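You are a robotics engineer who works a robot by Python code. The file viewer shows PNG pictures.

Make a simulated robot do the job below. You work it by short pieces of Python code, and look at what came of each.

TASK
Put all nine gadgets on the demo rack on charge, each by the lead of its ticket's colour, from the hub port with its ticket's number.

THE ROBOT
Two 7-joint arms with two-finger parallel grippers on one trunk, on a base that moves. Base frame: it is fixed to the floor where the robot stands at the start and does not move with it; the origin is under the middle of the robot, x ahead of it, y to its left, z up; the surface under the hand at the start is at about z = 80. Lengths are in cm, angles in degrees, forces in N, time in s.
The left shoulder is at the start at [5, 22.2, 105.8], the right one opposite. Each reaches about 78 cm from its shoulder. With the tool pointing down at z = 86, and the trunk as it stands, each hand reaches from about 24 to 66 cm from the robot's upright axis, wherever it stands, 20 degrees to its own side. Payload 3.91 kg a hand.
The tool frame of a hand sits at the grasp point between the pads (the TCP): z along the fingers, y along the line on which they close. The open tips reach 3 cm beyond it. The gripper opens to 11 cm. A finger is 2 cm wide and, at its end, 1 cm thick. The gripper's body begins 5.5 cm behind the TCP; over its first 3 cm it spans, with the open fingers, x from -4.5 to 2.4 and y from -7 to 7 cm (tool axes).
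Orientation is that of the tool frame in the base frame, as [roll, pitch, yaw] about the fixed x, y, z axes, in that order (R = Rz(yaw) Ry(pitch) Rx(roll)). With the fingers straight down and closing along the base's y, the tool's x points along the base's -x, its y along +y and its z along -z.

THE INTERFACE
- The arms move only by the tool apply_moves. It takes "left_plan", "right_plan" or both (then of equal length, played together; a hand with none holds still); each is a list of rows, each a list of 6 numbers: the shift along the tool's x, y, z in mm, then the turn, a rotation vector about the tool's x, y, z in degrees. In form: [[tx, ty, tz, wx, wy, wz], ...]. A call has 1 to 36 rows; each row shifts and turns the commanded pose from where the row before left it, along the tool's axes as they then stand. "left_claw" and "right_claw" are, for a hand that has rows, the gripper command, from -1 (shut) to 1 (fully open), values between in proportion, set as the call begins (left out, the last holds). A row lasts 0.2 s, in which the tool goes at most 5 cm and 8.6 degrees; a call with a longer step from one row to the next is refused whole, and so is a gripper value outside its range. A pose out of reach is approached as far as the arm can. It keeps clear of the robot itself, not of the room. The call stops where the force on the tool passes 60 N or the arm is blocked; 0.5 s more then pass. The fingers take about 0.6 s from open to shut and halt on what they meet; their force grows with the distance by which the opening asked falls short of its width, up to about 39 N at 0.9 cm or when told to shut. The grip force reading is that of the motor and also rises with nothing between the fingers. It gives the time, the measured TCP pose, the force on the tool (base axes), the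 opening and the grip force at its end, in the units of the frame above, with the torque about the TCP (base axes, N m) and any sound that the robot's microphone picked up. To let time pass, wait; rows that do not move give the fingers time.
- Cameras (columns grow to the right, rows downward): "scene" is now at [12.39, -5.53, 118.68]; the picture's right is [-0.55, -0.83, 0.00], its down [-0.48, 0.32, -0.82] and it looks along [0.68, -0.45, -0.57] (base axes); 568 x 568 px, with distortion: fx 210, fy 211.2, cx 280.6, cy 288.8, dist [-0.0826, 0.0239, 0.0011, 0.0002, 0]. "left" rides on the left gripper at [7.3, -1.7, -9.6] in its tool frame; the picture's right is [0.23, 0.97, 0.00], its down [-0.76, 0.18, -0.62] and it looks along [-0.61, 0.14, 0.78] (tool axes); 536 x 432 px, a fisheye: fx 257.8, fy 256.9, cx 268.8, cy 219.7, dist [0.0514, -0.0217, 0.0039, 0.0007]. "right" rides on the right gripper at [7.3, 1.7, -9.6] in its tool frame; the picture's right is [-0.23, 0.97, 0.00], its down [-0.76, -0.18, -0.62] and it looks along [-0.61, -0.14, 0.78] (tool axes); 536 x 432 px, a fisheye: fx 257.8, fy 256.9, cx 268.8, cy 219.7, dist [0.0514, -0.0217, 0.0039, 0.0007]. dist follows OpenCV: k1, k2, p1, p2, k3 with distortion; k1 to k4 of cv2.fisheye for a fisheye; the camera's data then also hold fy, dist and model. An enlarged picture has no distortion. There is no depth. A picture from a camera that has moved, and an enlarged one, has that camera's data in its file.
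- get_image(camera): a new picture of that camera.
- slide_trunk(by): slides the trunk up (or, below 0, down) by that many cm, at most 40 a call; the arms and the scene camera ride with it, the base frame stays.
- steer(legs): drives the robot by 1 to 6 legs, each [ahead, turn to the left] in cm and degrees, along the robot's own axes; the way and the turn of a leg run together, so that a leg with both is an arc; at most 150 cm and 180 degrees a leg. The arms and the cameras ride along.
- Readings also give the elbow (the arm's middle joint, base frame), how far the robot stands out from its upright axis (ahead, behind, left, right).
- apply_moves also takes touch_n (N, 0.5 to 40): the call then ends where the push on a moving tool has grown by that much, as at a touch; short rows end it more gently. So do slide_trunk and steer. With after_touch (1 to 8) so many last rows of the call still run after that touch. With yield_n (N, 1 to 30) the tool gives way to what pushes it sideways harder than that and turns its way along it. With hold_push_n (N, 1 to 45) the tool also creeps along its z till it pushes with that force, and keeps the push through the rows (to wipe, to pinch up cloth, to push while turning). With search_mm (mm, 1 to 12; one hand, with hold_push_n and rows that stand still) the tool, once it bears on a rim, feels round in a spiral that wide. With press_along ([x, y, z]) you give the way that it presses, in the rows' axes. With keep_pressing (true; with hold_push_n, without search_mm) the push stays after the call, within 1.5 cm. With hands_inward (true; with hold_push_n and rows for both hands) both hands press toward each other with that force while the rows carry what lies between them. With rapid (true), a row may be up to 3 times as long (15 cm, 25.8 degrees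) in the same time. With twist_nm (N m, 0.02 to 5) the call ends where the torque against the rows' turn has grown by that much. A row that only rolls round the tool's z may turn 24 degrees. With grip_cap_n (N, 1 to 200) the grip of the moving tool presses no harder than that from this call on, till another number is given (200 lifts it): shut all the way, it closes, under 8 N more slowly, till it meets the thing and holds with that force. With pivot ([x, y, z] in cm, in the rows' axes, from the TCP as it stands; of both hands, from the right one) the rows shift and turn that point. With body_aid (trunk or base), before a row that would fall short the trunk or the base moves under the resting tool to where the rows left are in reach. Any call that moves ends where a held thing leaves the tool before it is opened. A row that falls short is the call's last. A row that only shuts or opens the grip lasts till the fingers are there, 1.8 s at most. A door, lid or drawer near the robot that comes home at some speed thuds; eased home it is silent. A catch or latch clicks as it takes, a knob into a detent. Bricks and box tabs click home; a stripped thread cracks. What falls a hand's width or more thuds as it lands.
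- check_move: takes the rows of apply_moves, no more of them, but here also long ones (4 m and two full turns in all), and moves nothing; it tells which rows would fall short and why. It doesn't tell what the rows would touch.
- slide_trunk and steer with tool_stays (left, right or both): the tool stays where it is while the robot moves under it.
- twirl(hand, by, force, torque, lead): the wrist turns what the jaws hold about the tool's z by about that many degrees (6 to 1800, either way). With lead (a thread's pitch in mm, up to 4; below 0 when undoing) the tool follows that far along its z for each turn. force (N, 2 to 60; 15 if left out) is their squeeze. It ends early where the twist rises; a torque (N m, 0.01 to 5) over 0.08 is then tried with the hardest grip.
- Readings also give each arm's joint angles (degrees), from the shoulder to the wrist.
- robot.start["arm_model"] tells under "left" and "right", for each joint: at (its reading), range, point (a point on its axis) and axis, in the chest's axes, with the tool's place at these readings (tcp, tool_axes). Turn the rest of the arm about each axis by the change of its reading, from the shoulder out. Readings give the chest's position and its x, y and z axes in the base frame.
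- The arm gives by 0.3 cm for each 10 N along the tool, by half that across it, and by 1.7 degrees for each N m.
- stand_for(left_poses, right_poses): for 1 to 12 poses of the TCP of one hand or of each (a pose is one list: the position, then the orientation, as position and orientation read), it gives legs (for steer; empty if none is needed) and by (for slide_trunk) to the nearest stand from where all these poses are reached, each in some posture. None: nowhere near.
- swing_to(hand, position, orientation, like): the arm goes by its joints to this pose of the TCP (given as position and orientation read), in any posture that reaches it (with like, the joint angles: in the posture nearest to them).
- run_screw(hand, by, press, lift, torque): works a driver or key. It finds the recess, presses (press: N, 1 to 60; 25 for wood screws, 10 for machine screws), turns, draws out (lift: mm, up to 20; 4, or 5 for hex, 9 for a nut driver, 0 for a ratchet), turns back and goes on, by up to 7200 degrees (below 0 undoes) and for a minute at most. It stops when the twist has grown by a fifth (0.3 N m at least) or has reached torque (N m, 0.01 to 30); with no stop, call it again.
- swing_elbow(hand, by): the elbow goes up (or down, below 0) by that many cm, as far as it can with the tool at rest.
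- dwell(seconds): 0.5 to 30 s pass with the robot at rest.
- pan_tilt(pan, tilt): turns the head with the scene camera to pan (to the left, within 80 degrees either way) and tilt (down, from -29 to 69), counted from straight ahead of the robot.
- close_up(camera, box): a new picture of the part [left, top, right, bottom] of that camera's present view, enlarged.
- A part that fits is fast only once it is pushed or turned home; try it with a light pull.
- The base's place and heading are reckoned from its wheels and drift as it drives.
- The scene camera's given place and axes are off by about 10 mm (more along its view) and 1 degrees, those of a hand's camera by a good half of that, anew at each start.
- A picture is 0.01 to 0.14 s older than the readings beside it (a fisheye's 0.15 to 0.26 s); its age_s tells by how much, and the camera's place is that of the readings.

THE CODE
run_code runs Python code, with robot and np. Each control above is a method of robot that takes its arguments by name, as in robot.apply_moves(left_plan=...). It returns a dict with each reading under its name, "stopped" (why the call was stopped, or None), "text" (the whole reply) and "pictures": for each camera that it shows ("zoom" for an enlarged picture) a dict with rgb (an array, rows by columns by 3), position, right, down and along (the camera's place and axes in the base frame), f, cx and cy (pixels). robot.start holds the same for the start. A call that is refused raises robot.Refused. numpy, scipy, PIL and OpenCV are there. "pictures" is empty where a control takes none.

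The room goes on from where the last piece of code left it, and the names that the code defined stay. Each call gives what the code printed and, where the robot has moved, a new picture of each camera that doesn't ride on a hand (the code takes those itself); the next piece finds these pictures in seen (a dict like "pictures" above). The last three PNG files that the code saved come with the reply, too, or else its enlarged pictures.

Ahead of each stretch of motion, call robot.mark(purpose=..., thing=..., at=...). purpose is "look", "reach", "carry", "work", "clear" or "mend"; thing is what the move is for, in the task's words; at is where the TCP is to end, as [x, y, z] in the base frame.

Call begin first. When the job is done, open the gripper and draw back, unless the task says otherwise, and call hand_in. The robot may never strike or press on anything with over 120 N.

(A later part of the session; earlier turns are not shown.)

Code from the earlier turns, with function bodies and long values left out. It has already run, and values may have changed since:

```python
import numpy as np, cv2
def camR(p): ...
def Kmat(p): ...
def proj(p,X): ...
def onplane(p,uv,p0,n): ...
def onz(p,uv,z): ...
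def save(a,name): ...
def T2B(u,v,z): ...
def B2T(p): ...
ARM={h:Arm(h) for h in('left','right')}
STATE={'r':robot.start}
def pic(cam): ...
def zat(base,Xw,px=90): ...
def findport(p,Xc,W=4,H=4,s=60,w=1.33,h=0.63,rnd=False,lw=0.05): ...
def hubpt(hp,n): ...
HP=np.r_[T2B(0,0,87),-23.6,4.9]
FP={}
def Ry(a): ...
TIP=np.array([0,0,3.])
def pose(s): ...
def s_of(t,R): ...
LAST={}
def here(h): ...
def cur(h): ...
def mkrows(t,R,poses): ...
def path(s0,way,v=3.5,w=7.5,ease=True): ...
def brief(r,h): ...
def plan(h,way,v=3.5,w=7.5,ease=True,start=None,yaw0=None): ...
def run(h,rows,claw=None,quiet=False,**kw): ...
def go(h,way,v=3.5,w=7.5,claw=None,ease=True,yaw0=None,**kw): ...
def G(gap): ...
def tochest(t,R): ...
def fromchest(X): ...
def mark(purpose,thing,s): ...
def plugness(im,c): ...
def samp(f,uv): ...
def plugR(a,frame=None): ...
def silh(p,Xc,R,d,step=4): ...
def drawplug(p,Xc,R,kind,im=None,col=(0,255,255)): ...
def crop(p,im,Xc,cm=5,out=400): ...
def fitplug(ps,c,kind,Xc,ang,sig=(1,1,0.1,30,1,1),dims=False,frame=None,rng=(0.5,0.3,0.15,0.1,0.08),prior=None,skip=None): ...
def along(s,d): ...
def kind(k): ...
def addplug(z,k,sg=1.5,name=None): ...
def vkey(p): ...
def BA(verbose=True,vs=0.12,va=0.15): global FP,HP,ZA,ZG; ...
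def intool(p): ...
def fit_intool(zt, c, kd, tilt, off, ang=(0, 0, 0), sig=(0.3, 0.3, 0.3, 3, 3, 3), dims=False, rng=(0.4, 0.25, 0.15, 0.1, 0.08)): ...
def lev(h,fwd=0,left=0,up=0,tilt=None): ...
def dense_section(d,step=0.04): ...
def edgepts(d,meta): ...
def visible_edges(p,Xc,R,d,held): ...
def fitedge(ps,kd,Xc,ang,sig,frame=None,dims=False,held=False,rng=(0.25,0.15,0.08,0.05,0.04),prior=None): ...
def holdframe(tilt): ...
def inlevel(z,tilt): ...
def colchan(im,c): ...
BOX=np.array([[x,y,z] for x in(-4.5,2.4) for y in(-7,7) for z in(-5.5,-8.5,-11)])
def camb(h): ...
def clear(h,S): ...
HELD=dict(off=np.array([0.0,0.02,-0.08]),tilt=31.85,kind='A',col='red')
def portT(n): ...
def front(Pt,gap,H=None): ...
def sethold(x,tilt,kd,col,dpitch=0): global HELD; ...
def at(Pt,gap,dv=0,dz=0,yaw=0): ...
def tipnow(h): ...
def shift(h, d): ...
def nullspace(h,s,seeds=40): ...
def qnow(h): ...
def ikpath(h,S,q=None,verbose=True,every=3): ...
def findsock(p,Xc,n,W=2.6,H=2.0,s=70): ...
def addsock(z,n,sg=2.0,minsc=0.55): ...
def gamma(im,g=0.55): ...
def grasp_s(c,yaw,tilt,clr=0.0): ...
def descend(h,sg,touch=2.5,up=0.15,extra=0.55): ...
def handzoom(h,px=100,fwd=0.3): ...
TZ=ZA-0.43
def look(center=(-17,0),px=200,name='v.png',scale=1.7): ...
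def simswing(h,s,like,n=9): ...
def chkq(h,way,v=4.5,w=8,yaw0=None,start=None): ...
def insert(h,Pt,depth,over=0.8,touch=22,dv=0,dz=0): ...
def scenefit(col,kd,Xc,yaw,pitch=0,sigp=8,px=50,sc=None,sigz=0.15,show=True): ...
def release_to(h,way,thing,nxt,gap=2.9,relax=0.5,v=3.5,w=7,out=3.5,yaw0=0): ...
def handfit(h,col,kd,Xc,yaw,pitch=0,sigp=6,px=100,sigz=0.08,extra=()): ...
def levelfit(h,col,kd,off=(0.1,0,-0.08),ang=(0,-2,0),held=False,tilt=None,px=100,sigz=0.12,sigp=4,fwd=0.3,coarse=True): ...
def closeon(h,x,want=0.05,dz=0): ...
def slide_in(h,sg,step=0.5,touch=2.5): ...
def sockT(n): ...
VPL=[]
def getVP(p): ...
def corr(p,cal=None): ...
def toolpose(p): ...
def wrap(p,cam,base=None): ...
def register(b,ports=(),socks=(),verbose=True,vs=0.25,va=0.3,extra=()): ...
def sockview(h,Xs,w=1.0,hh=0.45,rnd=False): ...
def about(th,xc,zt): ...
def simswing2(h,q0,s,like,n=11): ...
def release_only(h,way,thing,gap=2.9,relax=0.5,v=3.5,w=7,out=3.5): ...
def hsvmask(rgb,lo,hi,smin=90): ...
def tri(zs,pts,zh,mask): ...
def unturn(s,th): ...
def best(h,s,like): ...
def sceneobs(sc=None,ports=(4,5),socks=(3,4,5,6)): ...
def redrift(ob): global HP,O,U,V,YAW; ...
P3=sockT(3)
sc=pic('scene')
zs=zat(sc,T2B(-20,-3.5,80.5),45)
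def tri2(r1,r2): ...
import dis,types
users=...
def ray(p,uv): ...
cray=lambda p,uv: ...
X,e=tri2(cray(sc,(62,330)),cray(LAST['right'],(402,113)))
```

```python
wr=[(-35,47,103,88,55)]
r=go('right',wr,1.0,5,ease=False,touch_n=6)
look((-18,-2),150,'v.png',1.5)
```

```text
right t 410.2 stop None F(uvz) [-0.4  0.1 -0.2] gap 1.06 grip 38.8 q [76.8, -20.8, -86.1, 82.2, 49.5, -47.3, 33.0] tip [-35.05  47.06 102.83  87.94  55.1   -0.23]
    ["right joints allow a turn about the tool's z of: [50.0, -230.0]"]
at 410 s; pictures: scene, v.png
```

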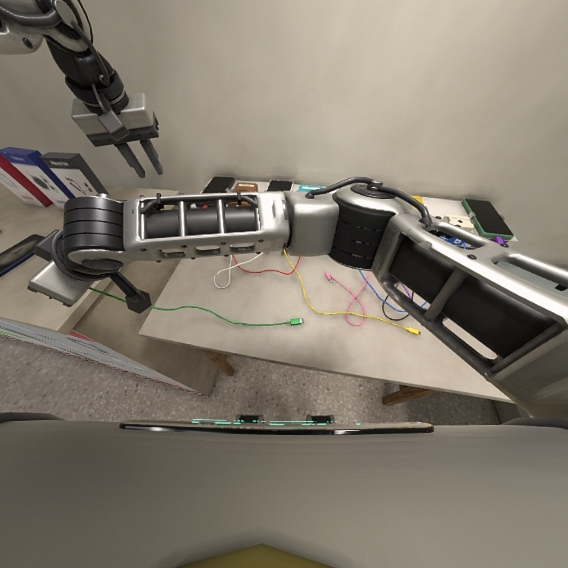

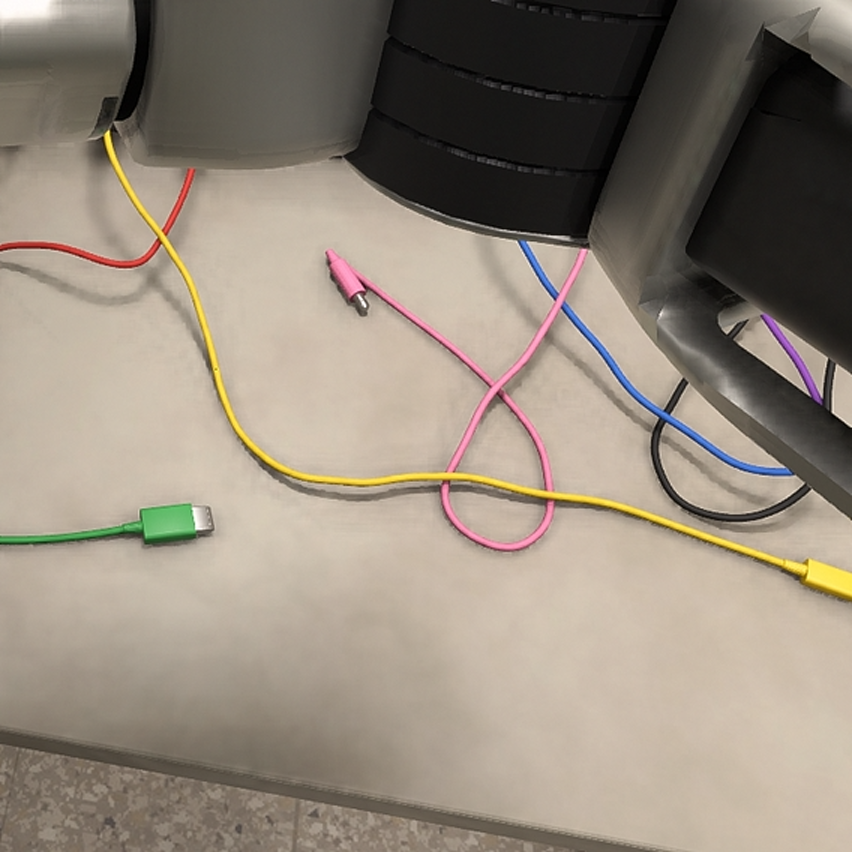

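```python
way=[(-28,38,102,65,40),(-18,28,100,35,26),(-8,20.5,96,6,15),at(P3,2.2),at(P3,0.7)]
rows,S=plan('right',way,3.2,7); clear('right',S); txt=chkq('right',way+[at(P3,-1.3)]); print(txt,len(rows)); ikpath('right',S)
if 'every row' in txt:
    r=go('right',way,3.2,7)
    here('right'); ims=register(LAST['right'],ports=(4,5),socks=(3,4,5))
    x,tl,im=levelfit('right','green','C',off=HELD['x'][:3],ang=(0,-1,0),held=True,tilt=HELD['tilt'],sigz=0.05,sigp=2); save(im,'a.png')
    print(tipnow('right')-P3, cur('right'))
    save(np.hstack([cv2.resize(sockview('right',FP['g3'],0.9,0.35),(562,432)),LAST['right']['rgb']]),'b.png'); look((-18,5),190,'v.png',1.5)
```

```text
body max u -99.0, body/camera min z 101.8, tips min z 93.93
every row is in reach 17
  [-34.  46. 103.  85.  53.] [ 78. -20. -86.  84.  50. -51.  36.] e0.0 elb [-26.   1. 113.] wr [-36.  28. 116.]
  [-29.  40. 102.  69.  43.] [ 84. -14. -86.  91.  53. -66.  50.] e0.0 elb [-25.  -1. 116.] wr [-35.  26. 118.]
  [-24.  33. 101.  52.  33.] [ 90.  -8. -88.  91.  61. -75.  62.] e0.0 elb [-23.  -4. 119.] wr [-31.  24. 120.]
  [-17.  27. 100.  33.  25.] [ 93.  -3. -91.  86.  69. -79.  69.] e0.0 elb [-22.  -6. 120.] wr [-25.  22. 120.]
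  [-12.  22.  98.  15.  17.] [ 92.  -1. -93.  75.  76. -82.  72.] e0.0 elb [-22.  -8. 120.] wr [-18.  21. 119.]
  [-4. 20. 94.  0. 15.] [ 87.  -3. -92.  55.  74. -81.  70.] e0.0 elb [-22.  -6. 117.] wr [-10.  20. 115.]
  [-3. 20. 94.  0. 15.] [ 86.  -5. -90.  49.  73. -81.  66.] e0.0 elb [-23.  -6. 117.] wr [ -8.  20. 115.]
right t 414.6 stop None F(uvz) [ 0.5  1.  -0.2] gap 1.06 grip 39.0 q [80.1, -5.8, -76.4, 49.8, 59.5, -87.7, 63.4] tip [-2.79 19.71 94.15  0.1  15.3   0.1 ]
    ["right joints allow a turn about the tool's z of: [110.0, -230.0]"]
reg ['g3'] [-0.21 -0.01 -0.35] [ 0.06  0.14 -0.01] max err 0.005
level fit [ 0.15  0.01 -0.04 -0.16 -0.7   0.5 ] 55 0.19 tilt 15.1
[-0.91  0.1  -0.42] [-2.96 19.72 93.78  0.08 15.02  0.15]
at 415 s; pictures: scene, a.png, b.png, v.png
```

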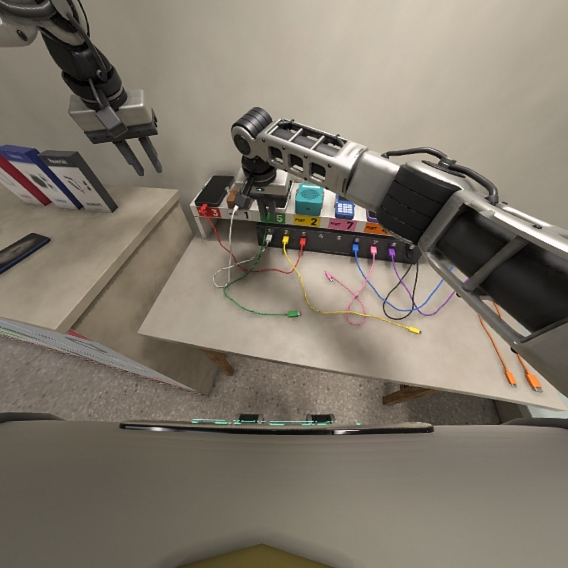

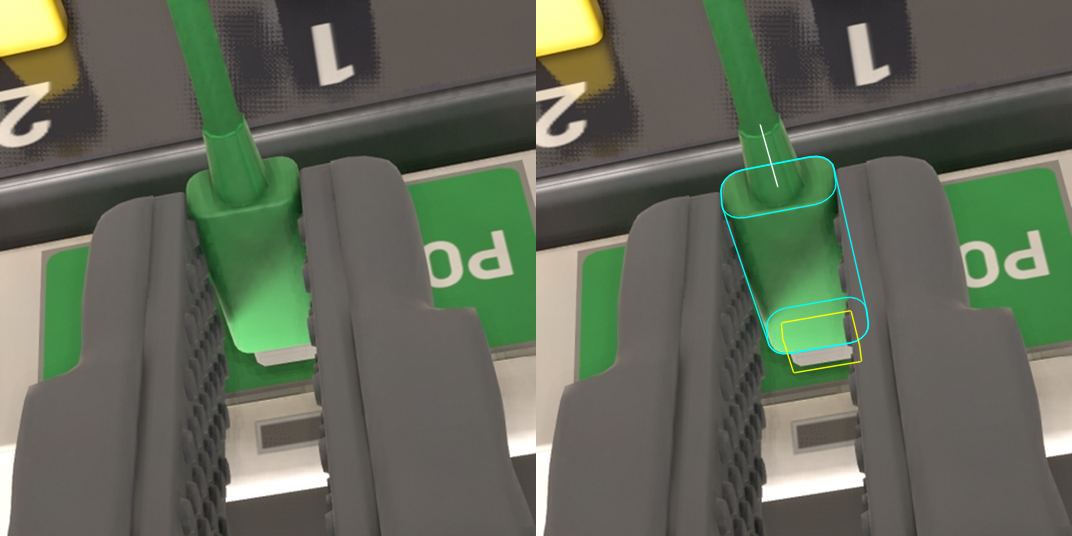

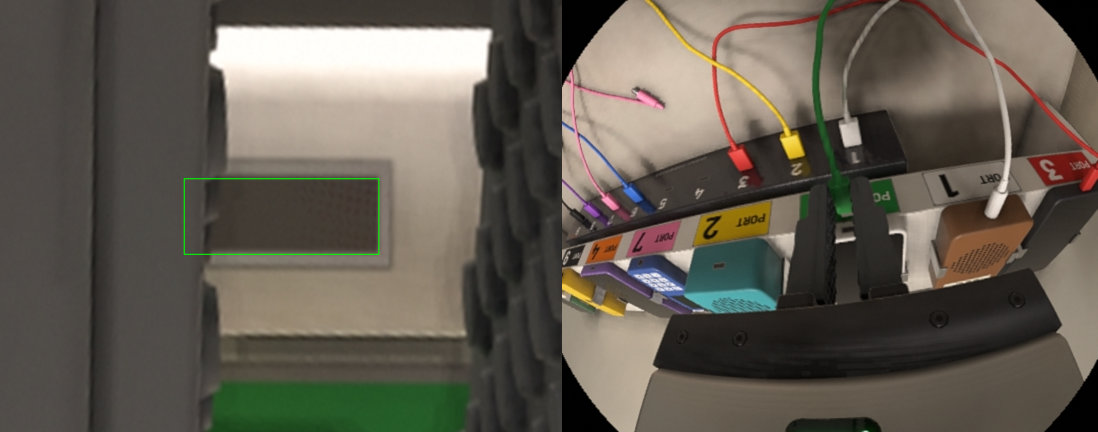

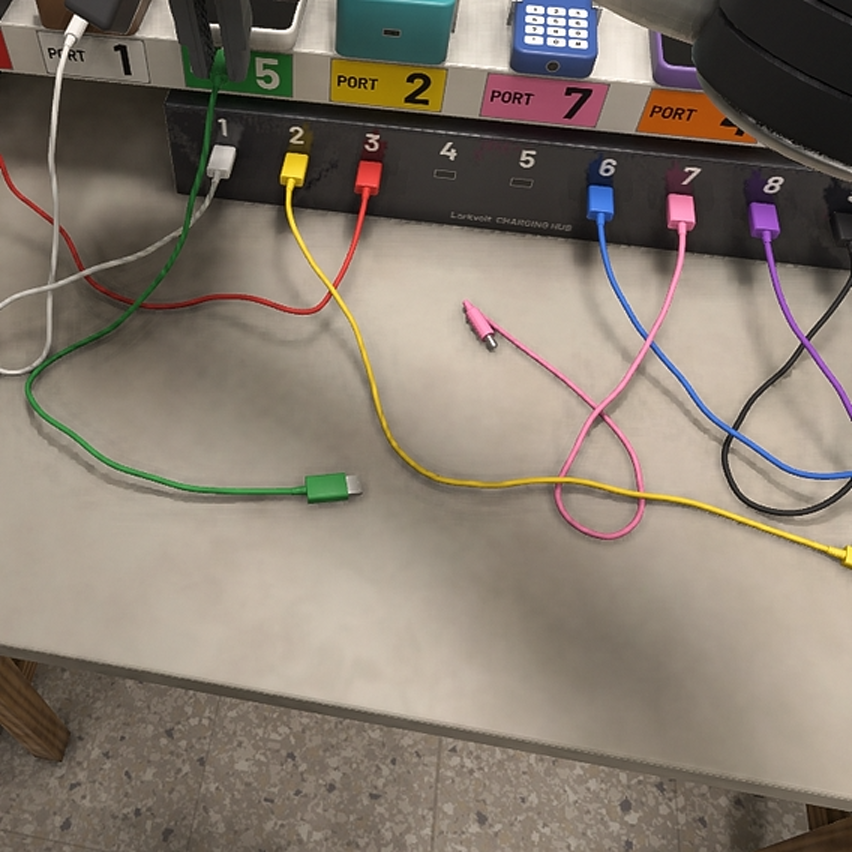

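```python
b=LAST['right']; VPL.pop(); ims=[]; ex=[]
for n in(3,4,5):
    Xp=FP[f'g{n}']; z=zat(b,Xp); Xf,uv,s_,im=findsock(z,Xp,n); print(n,s_,B2T(Xf)-B2T(Xp)); ims.append(cv2.resize(im,(364,280)))
    if n==4: ex.append((Xp,z,uv,'g4'))
for n in(4,):
    Xp=hubpt(HP,n); z=zat(b,Xp); Xf,uv,s_,im=findport(z,Xp,3.4,2.6,60,w=1.38,h=0.63); print(n,s_,B2T(Xf)-B2T(Xp)); ims.append(cv2.resize(im,(364,280)))
save(np.hstack(ims),'a.png')
```

```text
3 0.7377892136573792 [-0.    0.03  0.55]
4 0.6607060432434082 [0.   0.49 0.42]
5 0.5814096927642822 [-0.    0.89  0.39]
4 0.46159827709198 [0.   0.77 0.19]
at 415 s; pictures: a.png
```

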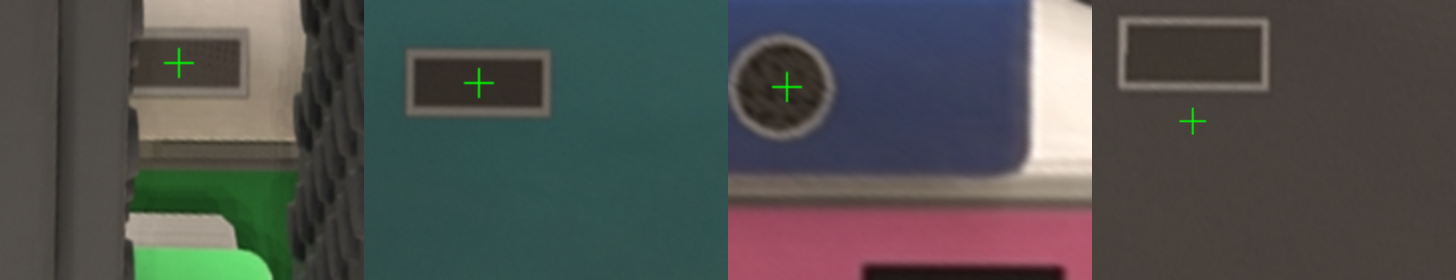

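```python
def reg2(b,ports=(),socks=(),vs=0.5,va=0.3,thr=0.55,its=2):
    for it in range(its):
        ob=[]
        for n in socks:
            Xp=FP[f'g{n}']; z=zat(b,Xp); Xf,uv,s_,im=findsock(z,Xp,n)
            if s_>thr: ob.append((Xp,z,uv,f'g{n}'))
        for n in ports:
            Xp=hubpt(HP,n); z=zat(b,Xp); Xf,uv,s_,im=findport(z,Xp,3.4,2.6,60,w=1.38,h=0.63)
            if s_>thr: ob.append((Xp,z,uv,f'p{n}'))
        if it: VPL.pop()
        register(b,extra=ob,vs=vs,va=va)
reg2(b,ports=(4,5),socks=(3,4,5))
t,R=toolpose(b); print(B2T(t+R@HELD['tip'])-P3, tipnow('right')-P3)
save(sockview('right',FP['g3'],0.9,0.35),'a.png')
```

```text
reg ['g3', 'g4'] [-0.68  0.04 -0.06] [-0.15  0.12  0.09] max err 0.014
reg ['g3', 'g4', 'g5', 'p4', 'p5'] [-0.7   0.08 -0.15] [-0.5   0.03  0.07] max err 0.024
[-1.34  0.13 -0.14] [-1.34  0.13 -0.14]
at 415 s; pictures: a.png
```

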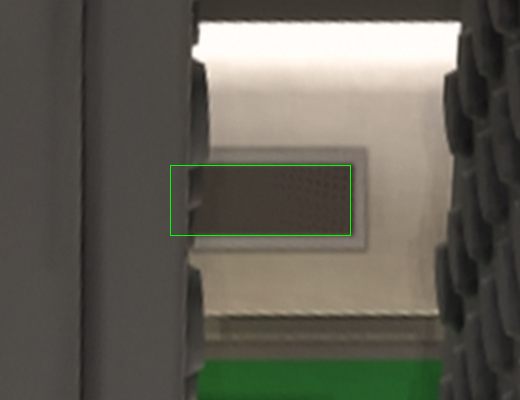

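```python
sc=pic('scene'); ob=sceneobs(sc,socks=(4,5)); print(STATE['r']['robot x, y, heading'],STATE['r']['chest position'],STATE['r']['chest axes'])
t,R=toolpose(b); zs=zat(sc,t+R@np.array([0,0,3.]),25)
Xc=t+R@(TIP+holdframe(HELD['tilt'])@HELD['x'][:3]); im=drawplug(zs,Xc,R@HELD['R'],'C',gamma(zs['rgb'],0.6))
save(np.hstack([gamma(zs['rgb'],0.6),im]),'a.png')
```

```text
p4 0.89 [ 0.   -0.01 -0.02]
p5 0.91 [ 0.   -0.   -0.02]
g4 0.82 [-0.   -0.    0.01]
g5 0.7 [-0.    0.02  0.02]
[18.0, -18.6, -12.6] [18.0, -18.78, 118.33] [[0.9755, -0.2198, -0.0001], [0.2198, 0.9755, 0.0], [0.0001, -0.0001, 1.0]]
at 415 s; pictures: a.png
```

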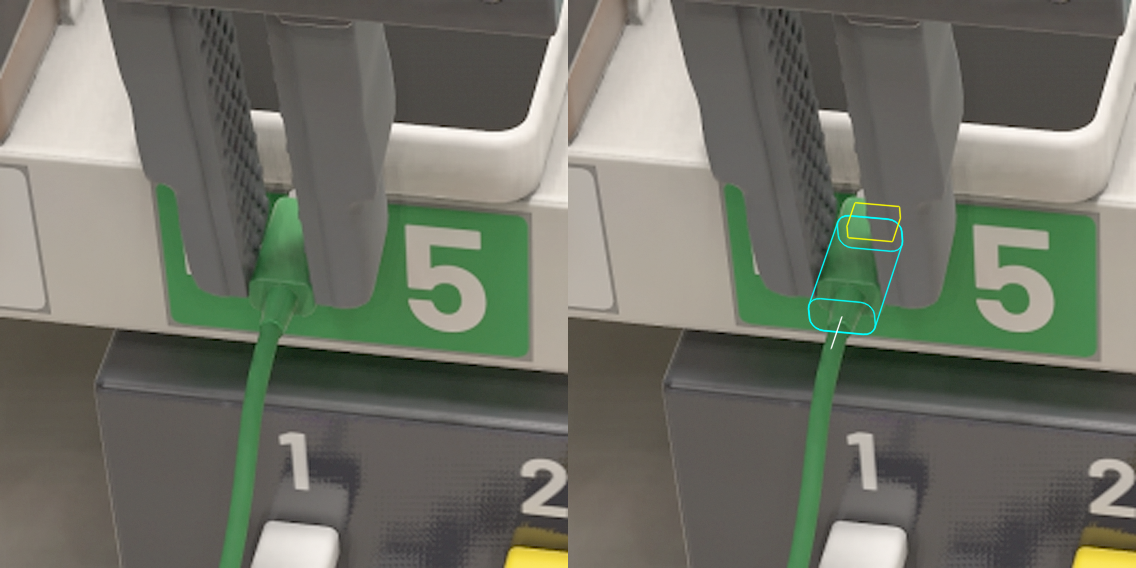

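```python
r=robot.dwell(seconds=0.5); STATE['r']=r; brief(r,'right')
here('right'); b=LAST['right']; reg2(b,ports=(4,5),socks=(3,4,5)); print(tipnow('right')-P3)
sc=pic('scene'); t,R=toolpose(b); zs=zat(sc,t+R@np.array([0,0,3.]),25)
Xc=t+R@(TIP+holdframe(HELD['tilt'])@HELD['x'][:3]); im=drawplug(zs,Xc,R@HELD['R'],'C',gamma(zs['rgb'],0.6))
x,tl,im2=levelfit('right','green','C',off=HELD['x'][:3],ang=(0,-1,0),held=True,tilt=HELD['tilt'],sigz=0.05,sigp=2)
save(np.hstack([cv2.resize(im,(536,536)),im2]),'a.png')
```

```text
right t 415.1 stop None F(uvz) [ 1.  -0.5 -0.2] gap 1.06 grip 38.8 q [80.2, -5.8, -76.5, 49.8, 59.4, -87.6, 63.4] tip [-2.78 19.71 94.15  0.1  15.3   0.1 ]
reg ['g3', 'g4', 'g5', 'p4'] [-0.23  0.03 -0.06] [-0.3  -0.05  0.17] max err 0.016
reg ['g3', 'g4', 'g5', 'p4', 'p5'] [-0.22  0.03 -0.09] [-0.38 -0.09  0.16] max err 0.025
[-0.83  0.12 -0.07]
level fit [ 0.16  0.   -0.04 -0.22 -0.59  0.63] 58 0.17 tilt 15.1
at 415 s; pictures: scene, a.png
```

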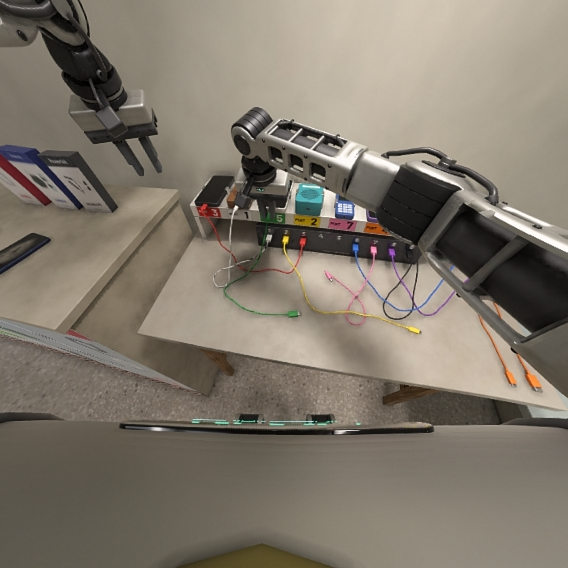

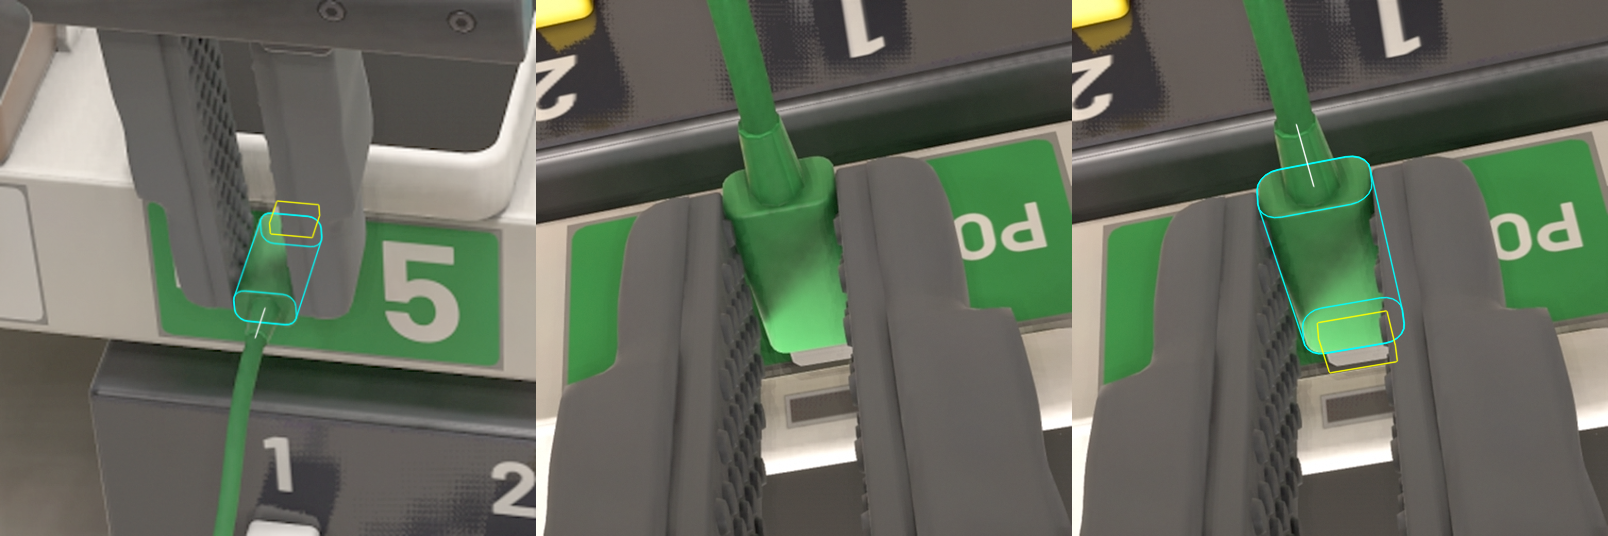

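```python
x2=x.copy(); x2[:6]=[0.13,0.0,-0.02,0,-0.3,0.3]; sethold(x2,tl,'C','green'); mark('work','green lead, gadget plug',at(P3,-0.68))
r=insert('right',P3,0.68,over=0.7,touch=20)
here('right'); x,tl,im=levelfit('right','green','C',off=HELD['x'][:3],ang=(0,0,0),held=True,tilt=HELD['tilt']); save(im,'a.png')
sc=pic('scene'); xga,im=scenefit('green','A',T2B(-24,7,TZ+0.43),-78,sc=sc,sigp=1,sigz=0.05); save(im,'b.png')
```

```text
right t 417.6 stop None F(uvz) [-16.7  -3.    1.6] gap 1.06 grip 39.3 q [81.5, -10.0, -75.3, 38.3, 60.6, -86.0, 56.7] tip [-1.38 19.56 94.31 -0.08 13.7  -0.19]
    ["right joints allow a turn about the tool's z of: [120.0, -230.0]", 'heard: snap']
   torque [0.08, 0.44, -0.07] tip-port (unregistered) [0.58 0.01 0.12]
level fit [ 0.11 -0.   -0.01 -0.12  1.06  0.59] 45 0.31 tilt 15.1
green A [-24.09   7.25  80.5 ] [-85.45  -0.     0.  ] 17 0.23
at 418 s; pictures: scene, a.png, b.png
```

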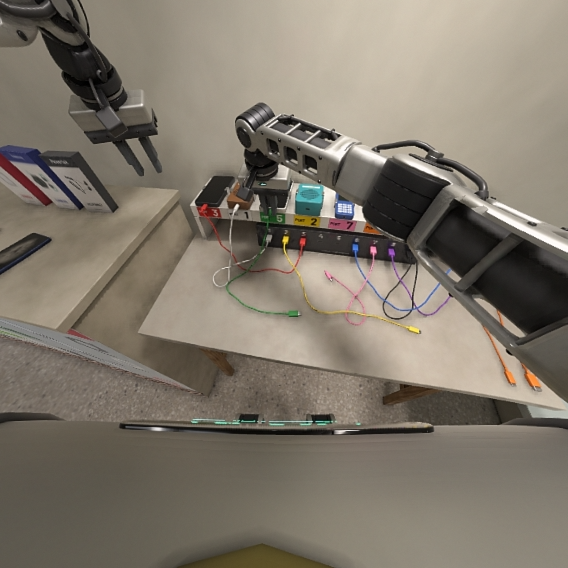

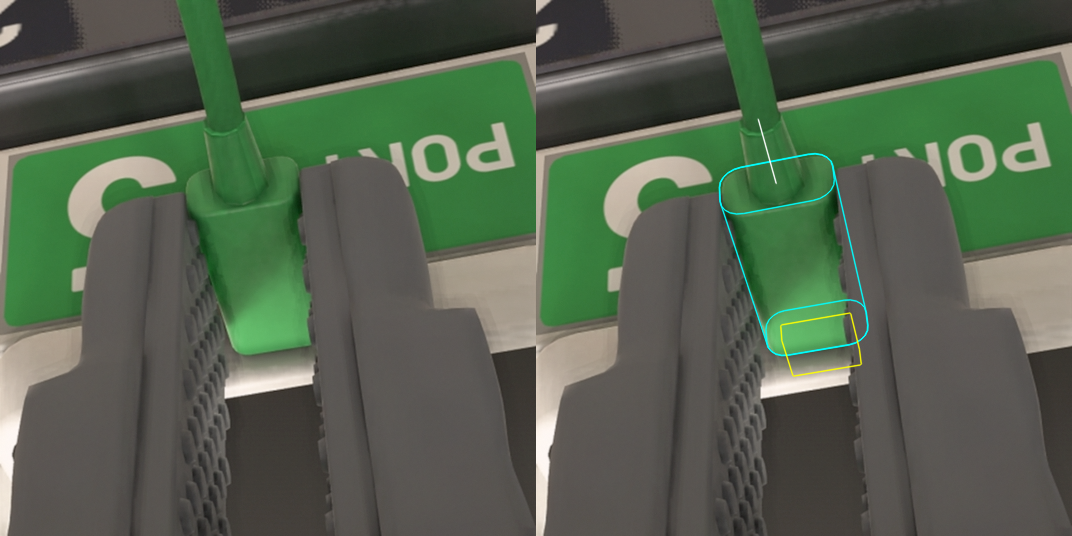

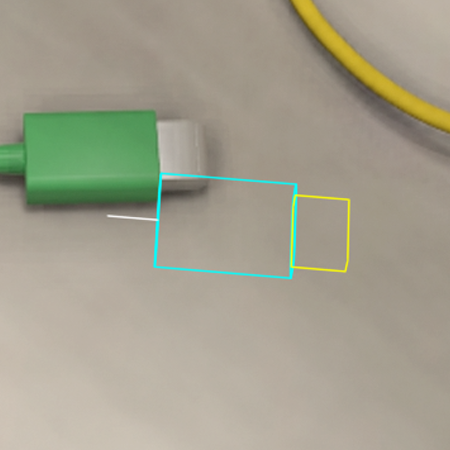

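```python
xga,im=scenefit('green','A',T2B(-23.1,9.8,TZ+0.43),-78,sc=sc,sigp=1,sigz=0.05); save(im,'b.png')
sg=grasp_s(B2T(xga[:3]),xga[3],30); nullspace('right',sg,seeds=25)
way=[(-10,18,98,-10,16),(-19,15,94,-48,25),along(sg,-7),along(sg,-3)]
s0=cur('right'); full=[along(s0,-3.5)]+way+[sg]
rows,S=plan('right',full,3.5,7.5); print(len(rows)); clear('right',S); print(chkq('right',full)); q=ikpath('right',S)
```

```text
green A [-23.12   9.81  80.49] [-78.92   0.69  -3.03] 162 0.08
   [  62.   -2.  -93.   79.   59. -112.  171.] elbow [-26.  -8. 104.] m 1
   [  84.   -8. -121.   79.  -91.   89.   -2.] elbow [-24.  -4. 114.] m 15
   [  70.   -3. -103.   79. -111.  105.   -5.] elbow [-24.  -7. 108.] m 10
17
body max u -16.3, body/camera min z 85.7, tips min z 80.05
every row is in reach
  [-2. 20. 96.  0. 14.] [ 84.  -9. -78.  40.  64. -87.  58.] e0.0 elb [-24.  -4. 116.] wr [ -7.  20. 117.]
  [-10.  18.  98.  -9.  16.] [ 91.   2. -90.  73.  75. -91.  90.] e0.0 elb [-22.  -9. 119.] wr [-16.  19. 119.]
  [-16.  16.  96. -30.  21.] [  97.    0. -101.   86.   81.  -92.  126.] e0.0 elb [-22.  -8. 122.] wr [-22.  20. 117.]
  [-20.  15.  94. -51.  26.] [  97.   -6. -107.   86.   87.  -96.  151.] e0.0 elb [-23.  -5. 121.] wr [-25.  22. 113.]
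  [-23.  14.  90. -72.  29.] [  97.  -12. -115.   80.   98.  -94.  171.] e0.0 elb [-24.  -2. 121.] wr [-26.  24. 109.]
  [-24.  13.  87. -79.  30.] [ 106.  -22. -133.   77.  118.  -79.  171.] e0.2 elb [-27.   2. 125.] wr [-26.  24. 107.]
  [-24.  12.  84. -79.  30.] [ 103.  -22. -137.   77.  118.  -75.  171.] e0.4 elb [-27.   2. 123.] wr [-25.  23. 104.]
  [-23.  11.  82. -79.  30.] [ 101.  -22. -141.   78.  117.  -71.  171.] e0.5 elb [-27.   2. 122.] wr [-25.  21. 101.]
  [-23.  10.  81. -79.  30.] [ 100.  -22. -143.   78.  117.  -69.  171.] e0.5 elb [-27.   2. 121.] wr [-25.  21. 100.]
at 418 s; pictures: scene, b.png
```

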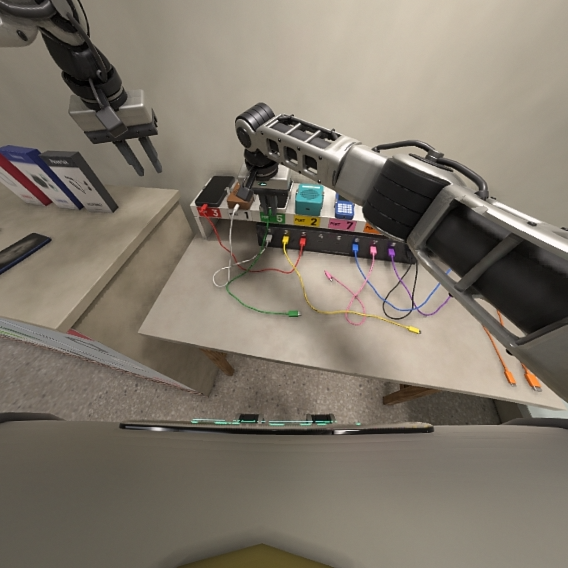

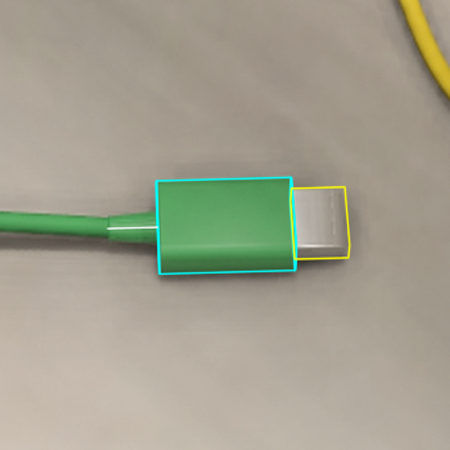

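```python
def armpts(h,q):
    t,R,pts,_=ARM[h].fk(q,True); Rb=np.array(STATE['r']['chest axes']).T@R; tb=fromchest(t)
    P=[fromchest(pts[3]),fromchest(pts[5])]; seg=[P[0]+(P[1]-P[0])*a for a in np.linspace(0,1,8)]+[P[1]+(tb+Rb@[0,0,3]-P[1])*a for a in np.linspace(0,1,8)]
    return np.vstack([seg,tb+np.vstack([BOX,camb(h)])@Rb.T])
LP=armpts('left',qnow('left'))
for s1,s2 in [((-12,16,99,-12,16),(-22,13,95,-60,24)),((-15,10,99,-15,12),(-22,9,95,-55,20))]:
    S=path(cur('right'),[along(cur('right'),-3.5),s1],3.5,7); q1=np.array(ikpath('right',S,verbose=False)); print(s1,q1.round())
    lk=np.array((88,5,-108,95,-100,92,-30.)); simswing2('right',q1,s2,lk,9)
    q2,e=ARM['right'].ik(*tochest(*pose(np.r_[s2,0])),lk,qpref=lk)
    print('min dist to left',min(np.linalg.norm(armpts('right',q1+(q2-q1)*a)[:,None]-LP[None],axis=2).min() for a in np.linspace(0,1,21)))
```

```text
(-12, 16, 99, -12, 16) [ 97.   6. -95.  83.  81. -89.  99.]
[  95.   -2. -101.   92.  -92.  102.  -18.] 0.0
  tip [-12.  16.  99.] body maxu -9 minz 107 wrist [-18.  17. 120.] elbow [-22. -11. 122.]
  tip [ -7.  25. 103.] body maxu -6 minz 106 wrist [-19.  18. 120.] elbow [-22. -11. 121.]
  tip [ -8.  34. 110.] body maxu -6 minz 105 wrist [-20.  18. 119.] elbow [-22. -10. 121.]
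  tip [-15.  40. 115.] body maxu -10 minz 105 wrist [-21.  19. 118.] elbow [-22. -10. 121.]
  tip [-26.  41. 114.] body maxu -13 minz 107 wrist [-22.  19. 118.] elbow [-22.  -9. 121.]
  tip [-34.  37. 108.] body maxu -16 minz 105 wrist [-23.  20. 117.] elbow [-22.  -9. 121.]
  tip [-36.  29. 100.] body maxu -20 minz 101 wrist [-24.  20. 116.] elbow [-22.  -8. 121.]
  tip [-31.  20.  94.] body maxu -20 minz 101 wrist [-25.  20. 116.] elbow [-22.  -8. 121.]
  tip [-22.  13.  95.] body maxu -16 minz 102 wrist [-26.  21. 115.] elbow [-22.  -7. 121.]
min dist to left 1.7031052156378688
(-15, 10, 99, -15, 12) [100.  18. -97.  99.  87. -88. 105.]
[  96.    9. -101.  104.  -93.   98.  -21.] 0.0
  tip [-15.  10.  99.] body maxu -11 minz 107 wrist [-19.  11. 121.] elbow [-22. -18. 123.]
  tip [ -9.  20. 102.] body maxu -8 minz 106 wrist [-20.  12. 120.] elbow [-22. -17. 123.]
  tip [-10.  28. 109.] body maxu -7 minz 105 wrist [-21.  12. 119.] elbow [-22. -16. 122.]
  tip [-17.  34. 114.] body maxu -12 minz 105 wrist [-22.  13. 119.] elbow [-21. -16. 122.]
  tip [-27.  35. 114.] body maxu -14 minz 107 wrist [-23.  13. 118.] elbow [-21. -15. 122.]
  tip [-35.  31. 109.] body maxu -17 minz 106 wrist [-24.  14. 117.] elbow [-21. -15. 122.]
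  tip [-37.  24. 101.] body maxu -21 minz 101 wrist [-25.  14. 117.] elbow [-21. -14. 122.]
  tip [-31.  16.  95.] body maxu -20 minz 101 wrist [-25.  15. 116.] elbow [-21. -13. 121.]
  tip [-22.   9.  95.] body maxu -16 minz 102 wrist [-26.  15. 116.] elbow [-21. -13. 121.]
min dist to left 2.8628795749462292
at 418 s; pictures: none, as the robot has not moved
```

```python
for yw in(-70,-66,-62):
    sg=grasp_s(B2T(xga[:3]),yw,30)
    way=[(-10,17,98,-8,16),(-19,13.5,93,-42,24),along(sg,-7),along(sg,-3)]
    s0=cur('right'); full=[along(s0,-3.5)]+way+[sg]
    rows,S=plan('right',full,3.5,7.5); print(yw,len(rows),chkq('right',full)); q=ikpath('right',S,verbose=False); print(q.round()); nullspace('right',sg,seeds=15)
```

```text
-70 16 every row is in reach
[  69.   -2. -103.   83.   65. -105.  169.]
   [  91.  -12. -129.   83.  -87.   81.   -6.] elbow [-24.  -2. 117.] m 11
   [  69.   -2. -102.   83. -116.  106.  -11.] elbow [-24.  -8. 107.] m 9
-66 15 every row is in reach
[  71.   -2. -106.   84.   66. -103.  168.]
   [  91.  -12. -129.   84.  -89.   81.   -8.] elbow [-24.  -2. 118.] m 11
   [  76.   -3. -111.   84. -109.   99.  -11.] elbow [-24.  -7. 110.] m 16
   [  60.   -0.  -93.   84. -128.  113.  -19.] elbow [-26.  -9. 103.] m 2
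-62 15 every row is in reach
[  72.   -2. -107.   86.   65. -103.  165.]
   [  67.   -0. -102.   86.   59. -107.  163.] elbow [-25.  -8. 106.] m 8
   [  78.   -4. -114.   86. -108.   96.  -12.] elbow [-23.  -6. 111.] m 19
   [  60.    1.  -94.   86. -131.  113.  -22.] elbow [-26.  -9. 103.] m 2
at 418 s; pictures: scene
```

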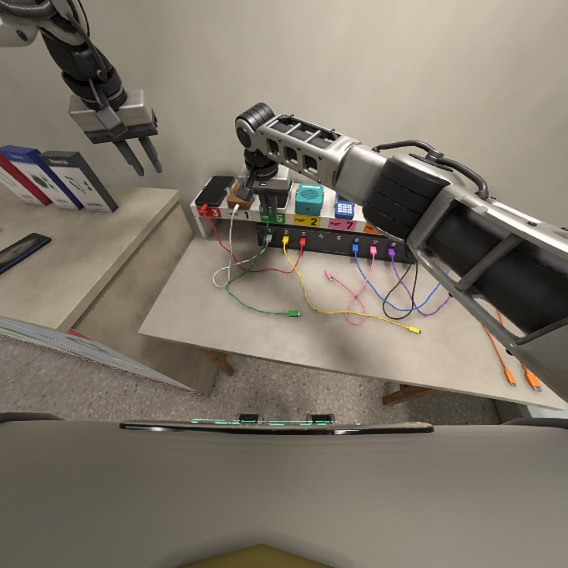

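```python
def go2(h,way,v=3.5,w=7.5,claw=None,**kw):
    rows,S=plan(h,way,v,w); return run(h,list(rows)+[[0]*6],claw=claw,**kw)
def release_to(h,way,thing,nxt,gap=2.9,relax=0.5,v=3.5,w=7,out=3.5):
    s0=cur(h); mark('clear',thing,along(s0,-out))
    run(h,[shift(h,[-relax/2,0,0])]*2,quiet=True)
    t,R=here(h); s0=s_of(t,R); S=path(s0,[along(s0,-out)]+way,v,w); clear(h,S)
    rows=[[0]*6]+mkrows(t,R,[pose(s) for s in S])+[[0]*6]
    if len(rows)<=36:
        c=robot.check_move(**{h+'_plan':rows})['text']
        if 'every row' not in c: print('NOT RUN',c); return None
    mark('reach',nxt,way[-1])
    return run(h,rows,claw=G(gap))
sg=grasp_s(B2T(xga[:3]),-64,30); way=[(-10,17,98,-8,16),(-19,13.5,93,-40,24),along(sg,-7),along(sg,-3)]
r=release_to('right',way,'green lead, gadget plug','green lead, hub plug',gap=3.3,relax=0.6)
here('right'); reg2(LAST['right'],ports=(4,5),vs=0.25,its=1)
x,im=handfit('right','green','A',xga[:3],-79,0,sigp=2); save(np.hstack([im[:432],LAST['right']['rgb']]),'a.png')
save(zat(pic('scene'),FP['g3'],40)['rgb'],'b.png')
```

```text
body max u -17.6, body/camera min z 88.3, tips min z 82.65
right t 422.5 stop None F(uvz) [ 0.2 -0.4  0.4] gap 3.27 grip 0.0 q [77.5, -5.1, -108.3, 85.1, 72.2, -101.8, 168.9] tip [-23.23  11.28  82.92 -64.58  30.3    0.43]
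    ["right joints allow a turn about the tool's z of: [10.0, -340.0]"]
reg ['p4', 'p5'] [-0.1   0.17  0.4 ] [-0.33 -0.1  -0.06] max err 0.016
green A [-22.78   9.62  80.19] [-78.46   0.31   0.56] 195 0.33
at 422 s; pictures: scene, a.png, b.png
```

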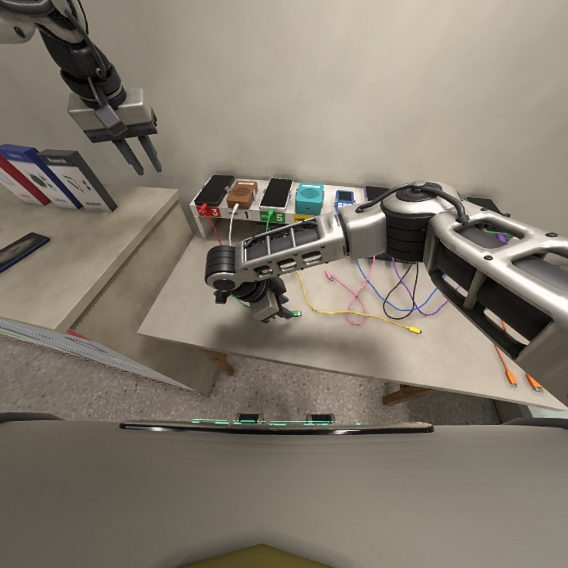

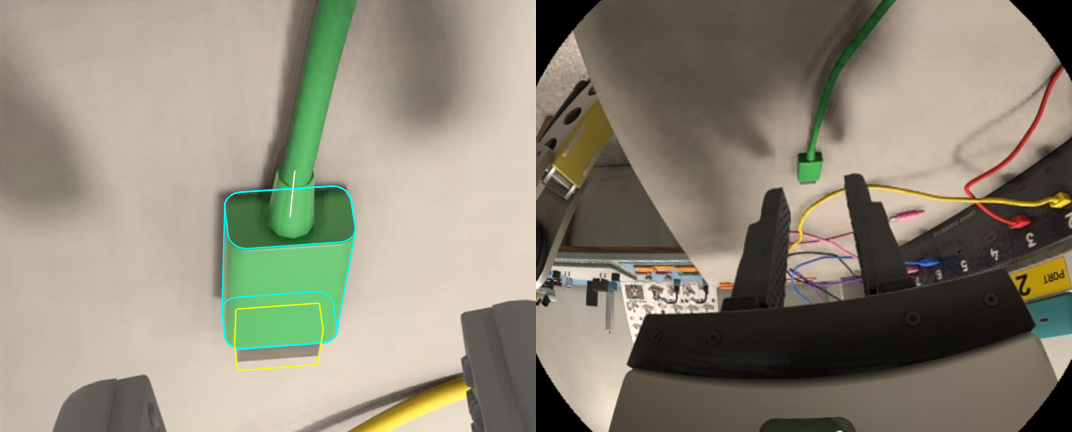

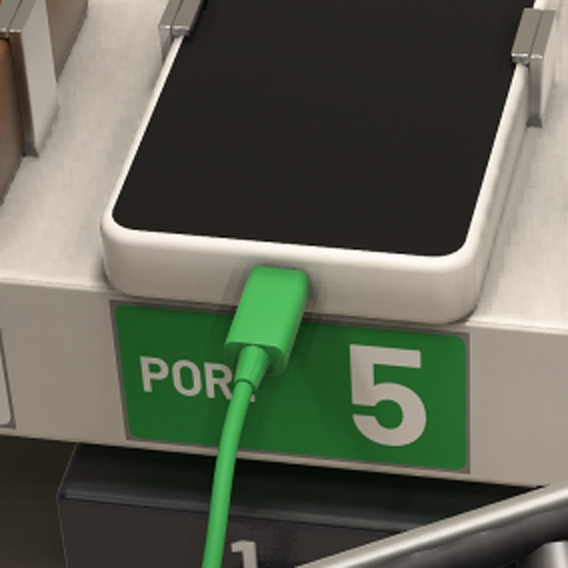

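```python
sg=grasp_s(np.array([-23.0,9.92,80.5]),-64,30)
r=descend('right',sg)
x,tl,im=levelfit('right','green','A',off=(0.1,0,-0.1),ang=(-14,0,0),sigp=2); save(im,'a.png')
```

```text
right t 425.2 stop None F(uvz) [-0.3 -0.2 -0.6] gap 3.27 grip 0.0 q [75.7, -2.8, -110.9, 86.1, 70.2, -98.5, 168.6] tip [-23.05   9.74  80.58 -63.93  29.6    0.  ]
    ["right joints allow a turn about the tool's z of: [10.0, -340.0]", 'a touch in row 9; it went on from row 13']
level fit [  0.01   0.07  -0.07 -14.67  -0.65   0.21] 193 0.32 tilt 29.5
at 425 s; pictures: scene, a.png
```

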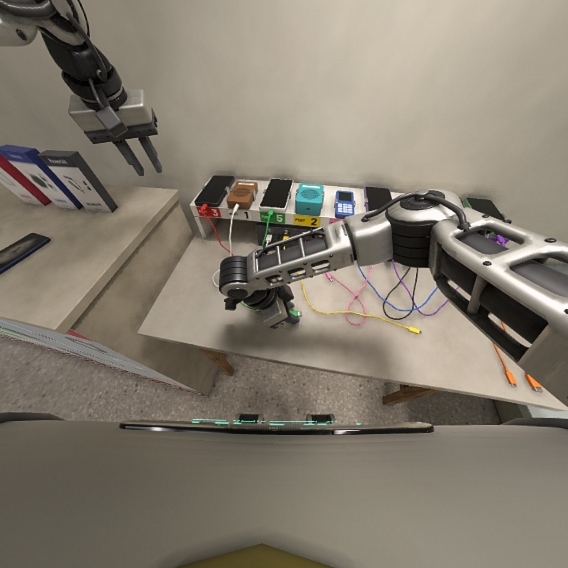

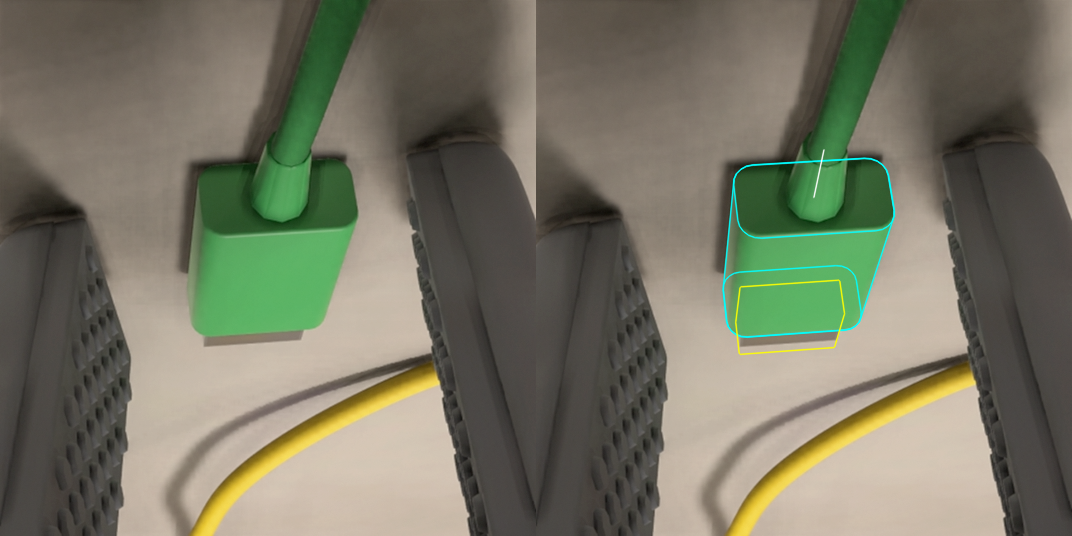

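```python
r=closeon('right',x,want=0.1)
x,tl,im=levelfit('right','green','A',off=(0.1,0,-0.12),ang=(0,0,0),held=True,sigz=0.03,sigp=1.5); save(im,'a.png')
```

```text
right t 425.9 stop None F(uvz) [-0.1 -0.1  0.8] gap 1.48 grip 39.0 q [75.6, -2.9, -110.7, 85.6, 70.6, -98.5, 168.0] tip [-23.09   9.89  80.66 -63.72  29.4   -0.35]
    ["right joints allow a turn about the tool's z of: [10.0, -340.0]"]
level fit [ 0.24  0.   -0.12  0.66  2.21 -3.15] 89 0.48 tilt 29.5
at 426 s; pictures: scene, a.png
```

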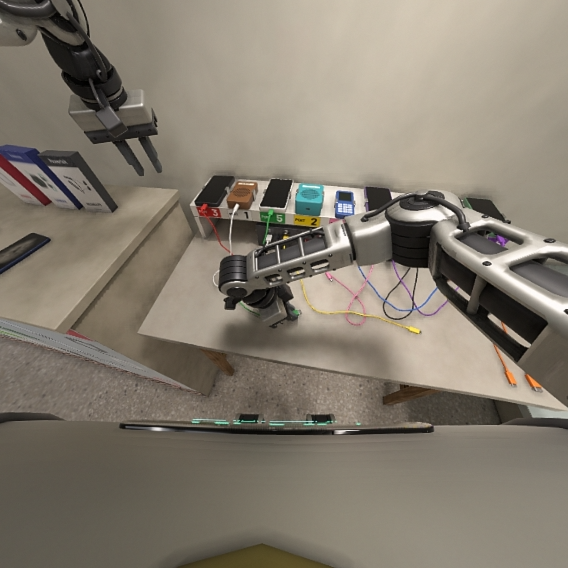

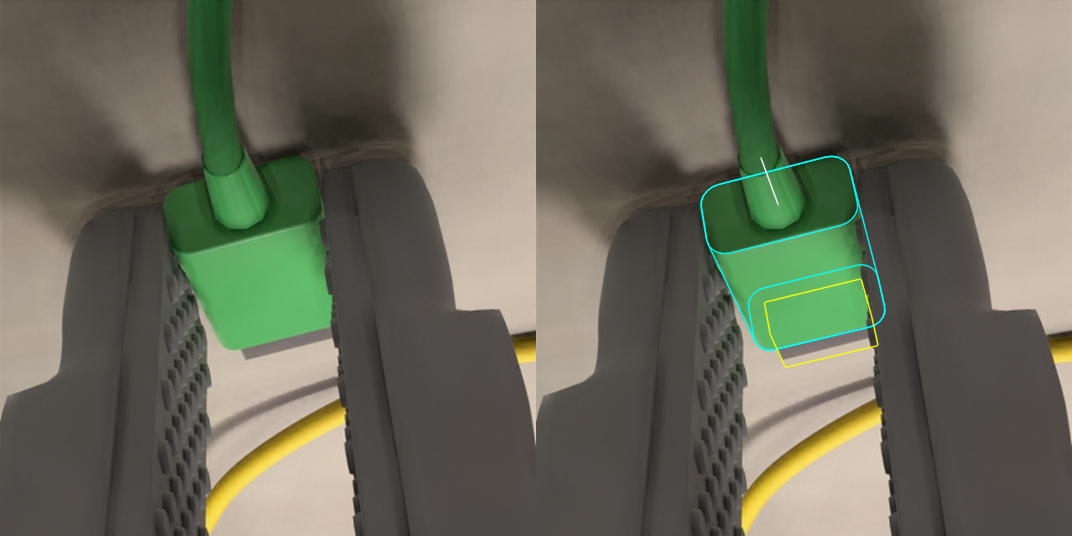

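```python
x,tl,im=levelfit('right','green','A',off=(0.22,0,-0.12),ang=(0.4,2,-3),held=True,sigz=0.03,sigp=1.5)
x2=x.copy(); sethold(x2,tl,'A','green',dpitch=0.7); P=portT(5)
way=[(-22.5,9,84.5,-55,29),(-15,4,87.5,-22,29),(-8,0.6,86.3,-3,29),at(P,2.2,dz=0.2),at(P,0.7)]
rows,S=plan('right',way,2.5,7.5); clear('right',S); txt=chkq('right',way); print(txt,len(rows),at(P,0.7))
if 'every row' in txt:
    mark('carry','green lead, hub plug',at(P,0))
    r=go2('right',way,2.5,7.5)
    here('right'); reg2(LAST['right'],ports=(4,),socks=(4,5,6),vs=0.25,its=1)
    x,tl,im=levelfit('right','green','A',off=HELD['x'][:3],ang=HELD['x'][3:6],held=True,tilt=HELD['tilt'],sigz=0.03,sigp=1.5); save(im,'a.png')
    print(tipnow('right')-P, cur('right'))
    save(np.hstack([cv2.resize(sockview('right',hubpt(HP,5),1.38,0.63),(562,432)),LAST['right']['rgb']]),'b.png')
```

```text
level fit [ 0.26 -0.01 -0.13  0.34  2.33 -3.56] 87 0.42 tilt 29.5
body max u -2.8, body/camera min z 87.1, tips min z 81.30
every row is in reach 13 [-3.1  -0.   85.17 -0.34 26.44  3.54]
right t 428.9 stop None F(uvz) [ 0.2 -0.   0.3] gap 1.48 grip 39.0 q [91.2, 32.1, -117.6, 94.4, 59.0, -55.4, 89.2] tip [-3.16  0.11 85.36 -0.39 26.35  3.32]
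    ["right joints allow a turn about the tool's z of: [90.0, -270.0]"]
reg ['p4'] [-0.03  0.1  -0.  ] [ 0.02 -0.    0.04] max err 0.001
level fit [ 0.23 -0.01 -0.13  0.54  2.25 -4.  ] 71 0.06 tilt 29.5
[-0.7   0.25  0.01] [-3.1   0.25 85.18 -0.36 26.37  3.46]
at 429 s; pictures: scene, a.png, b.png
```

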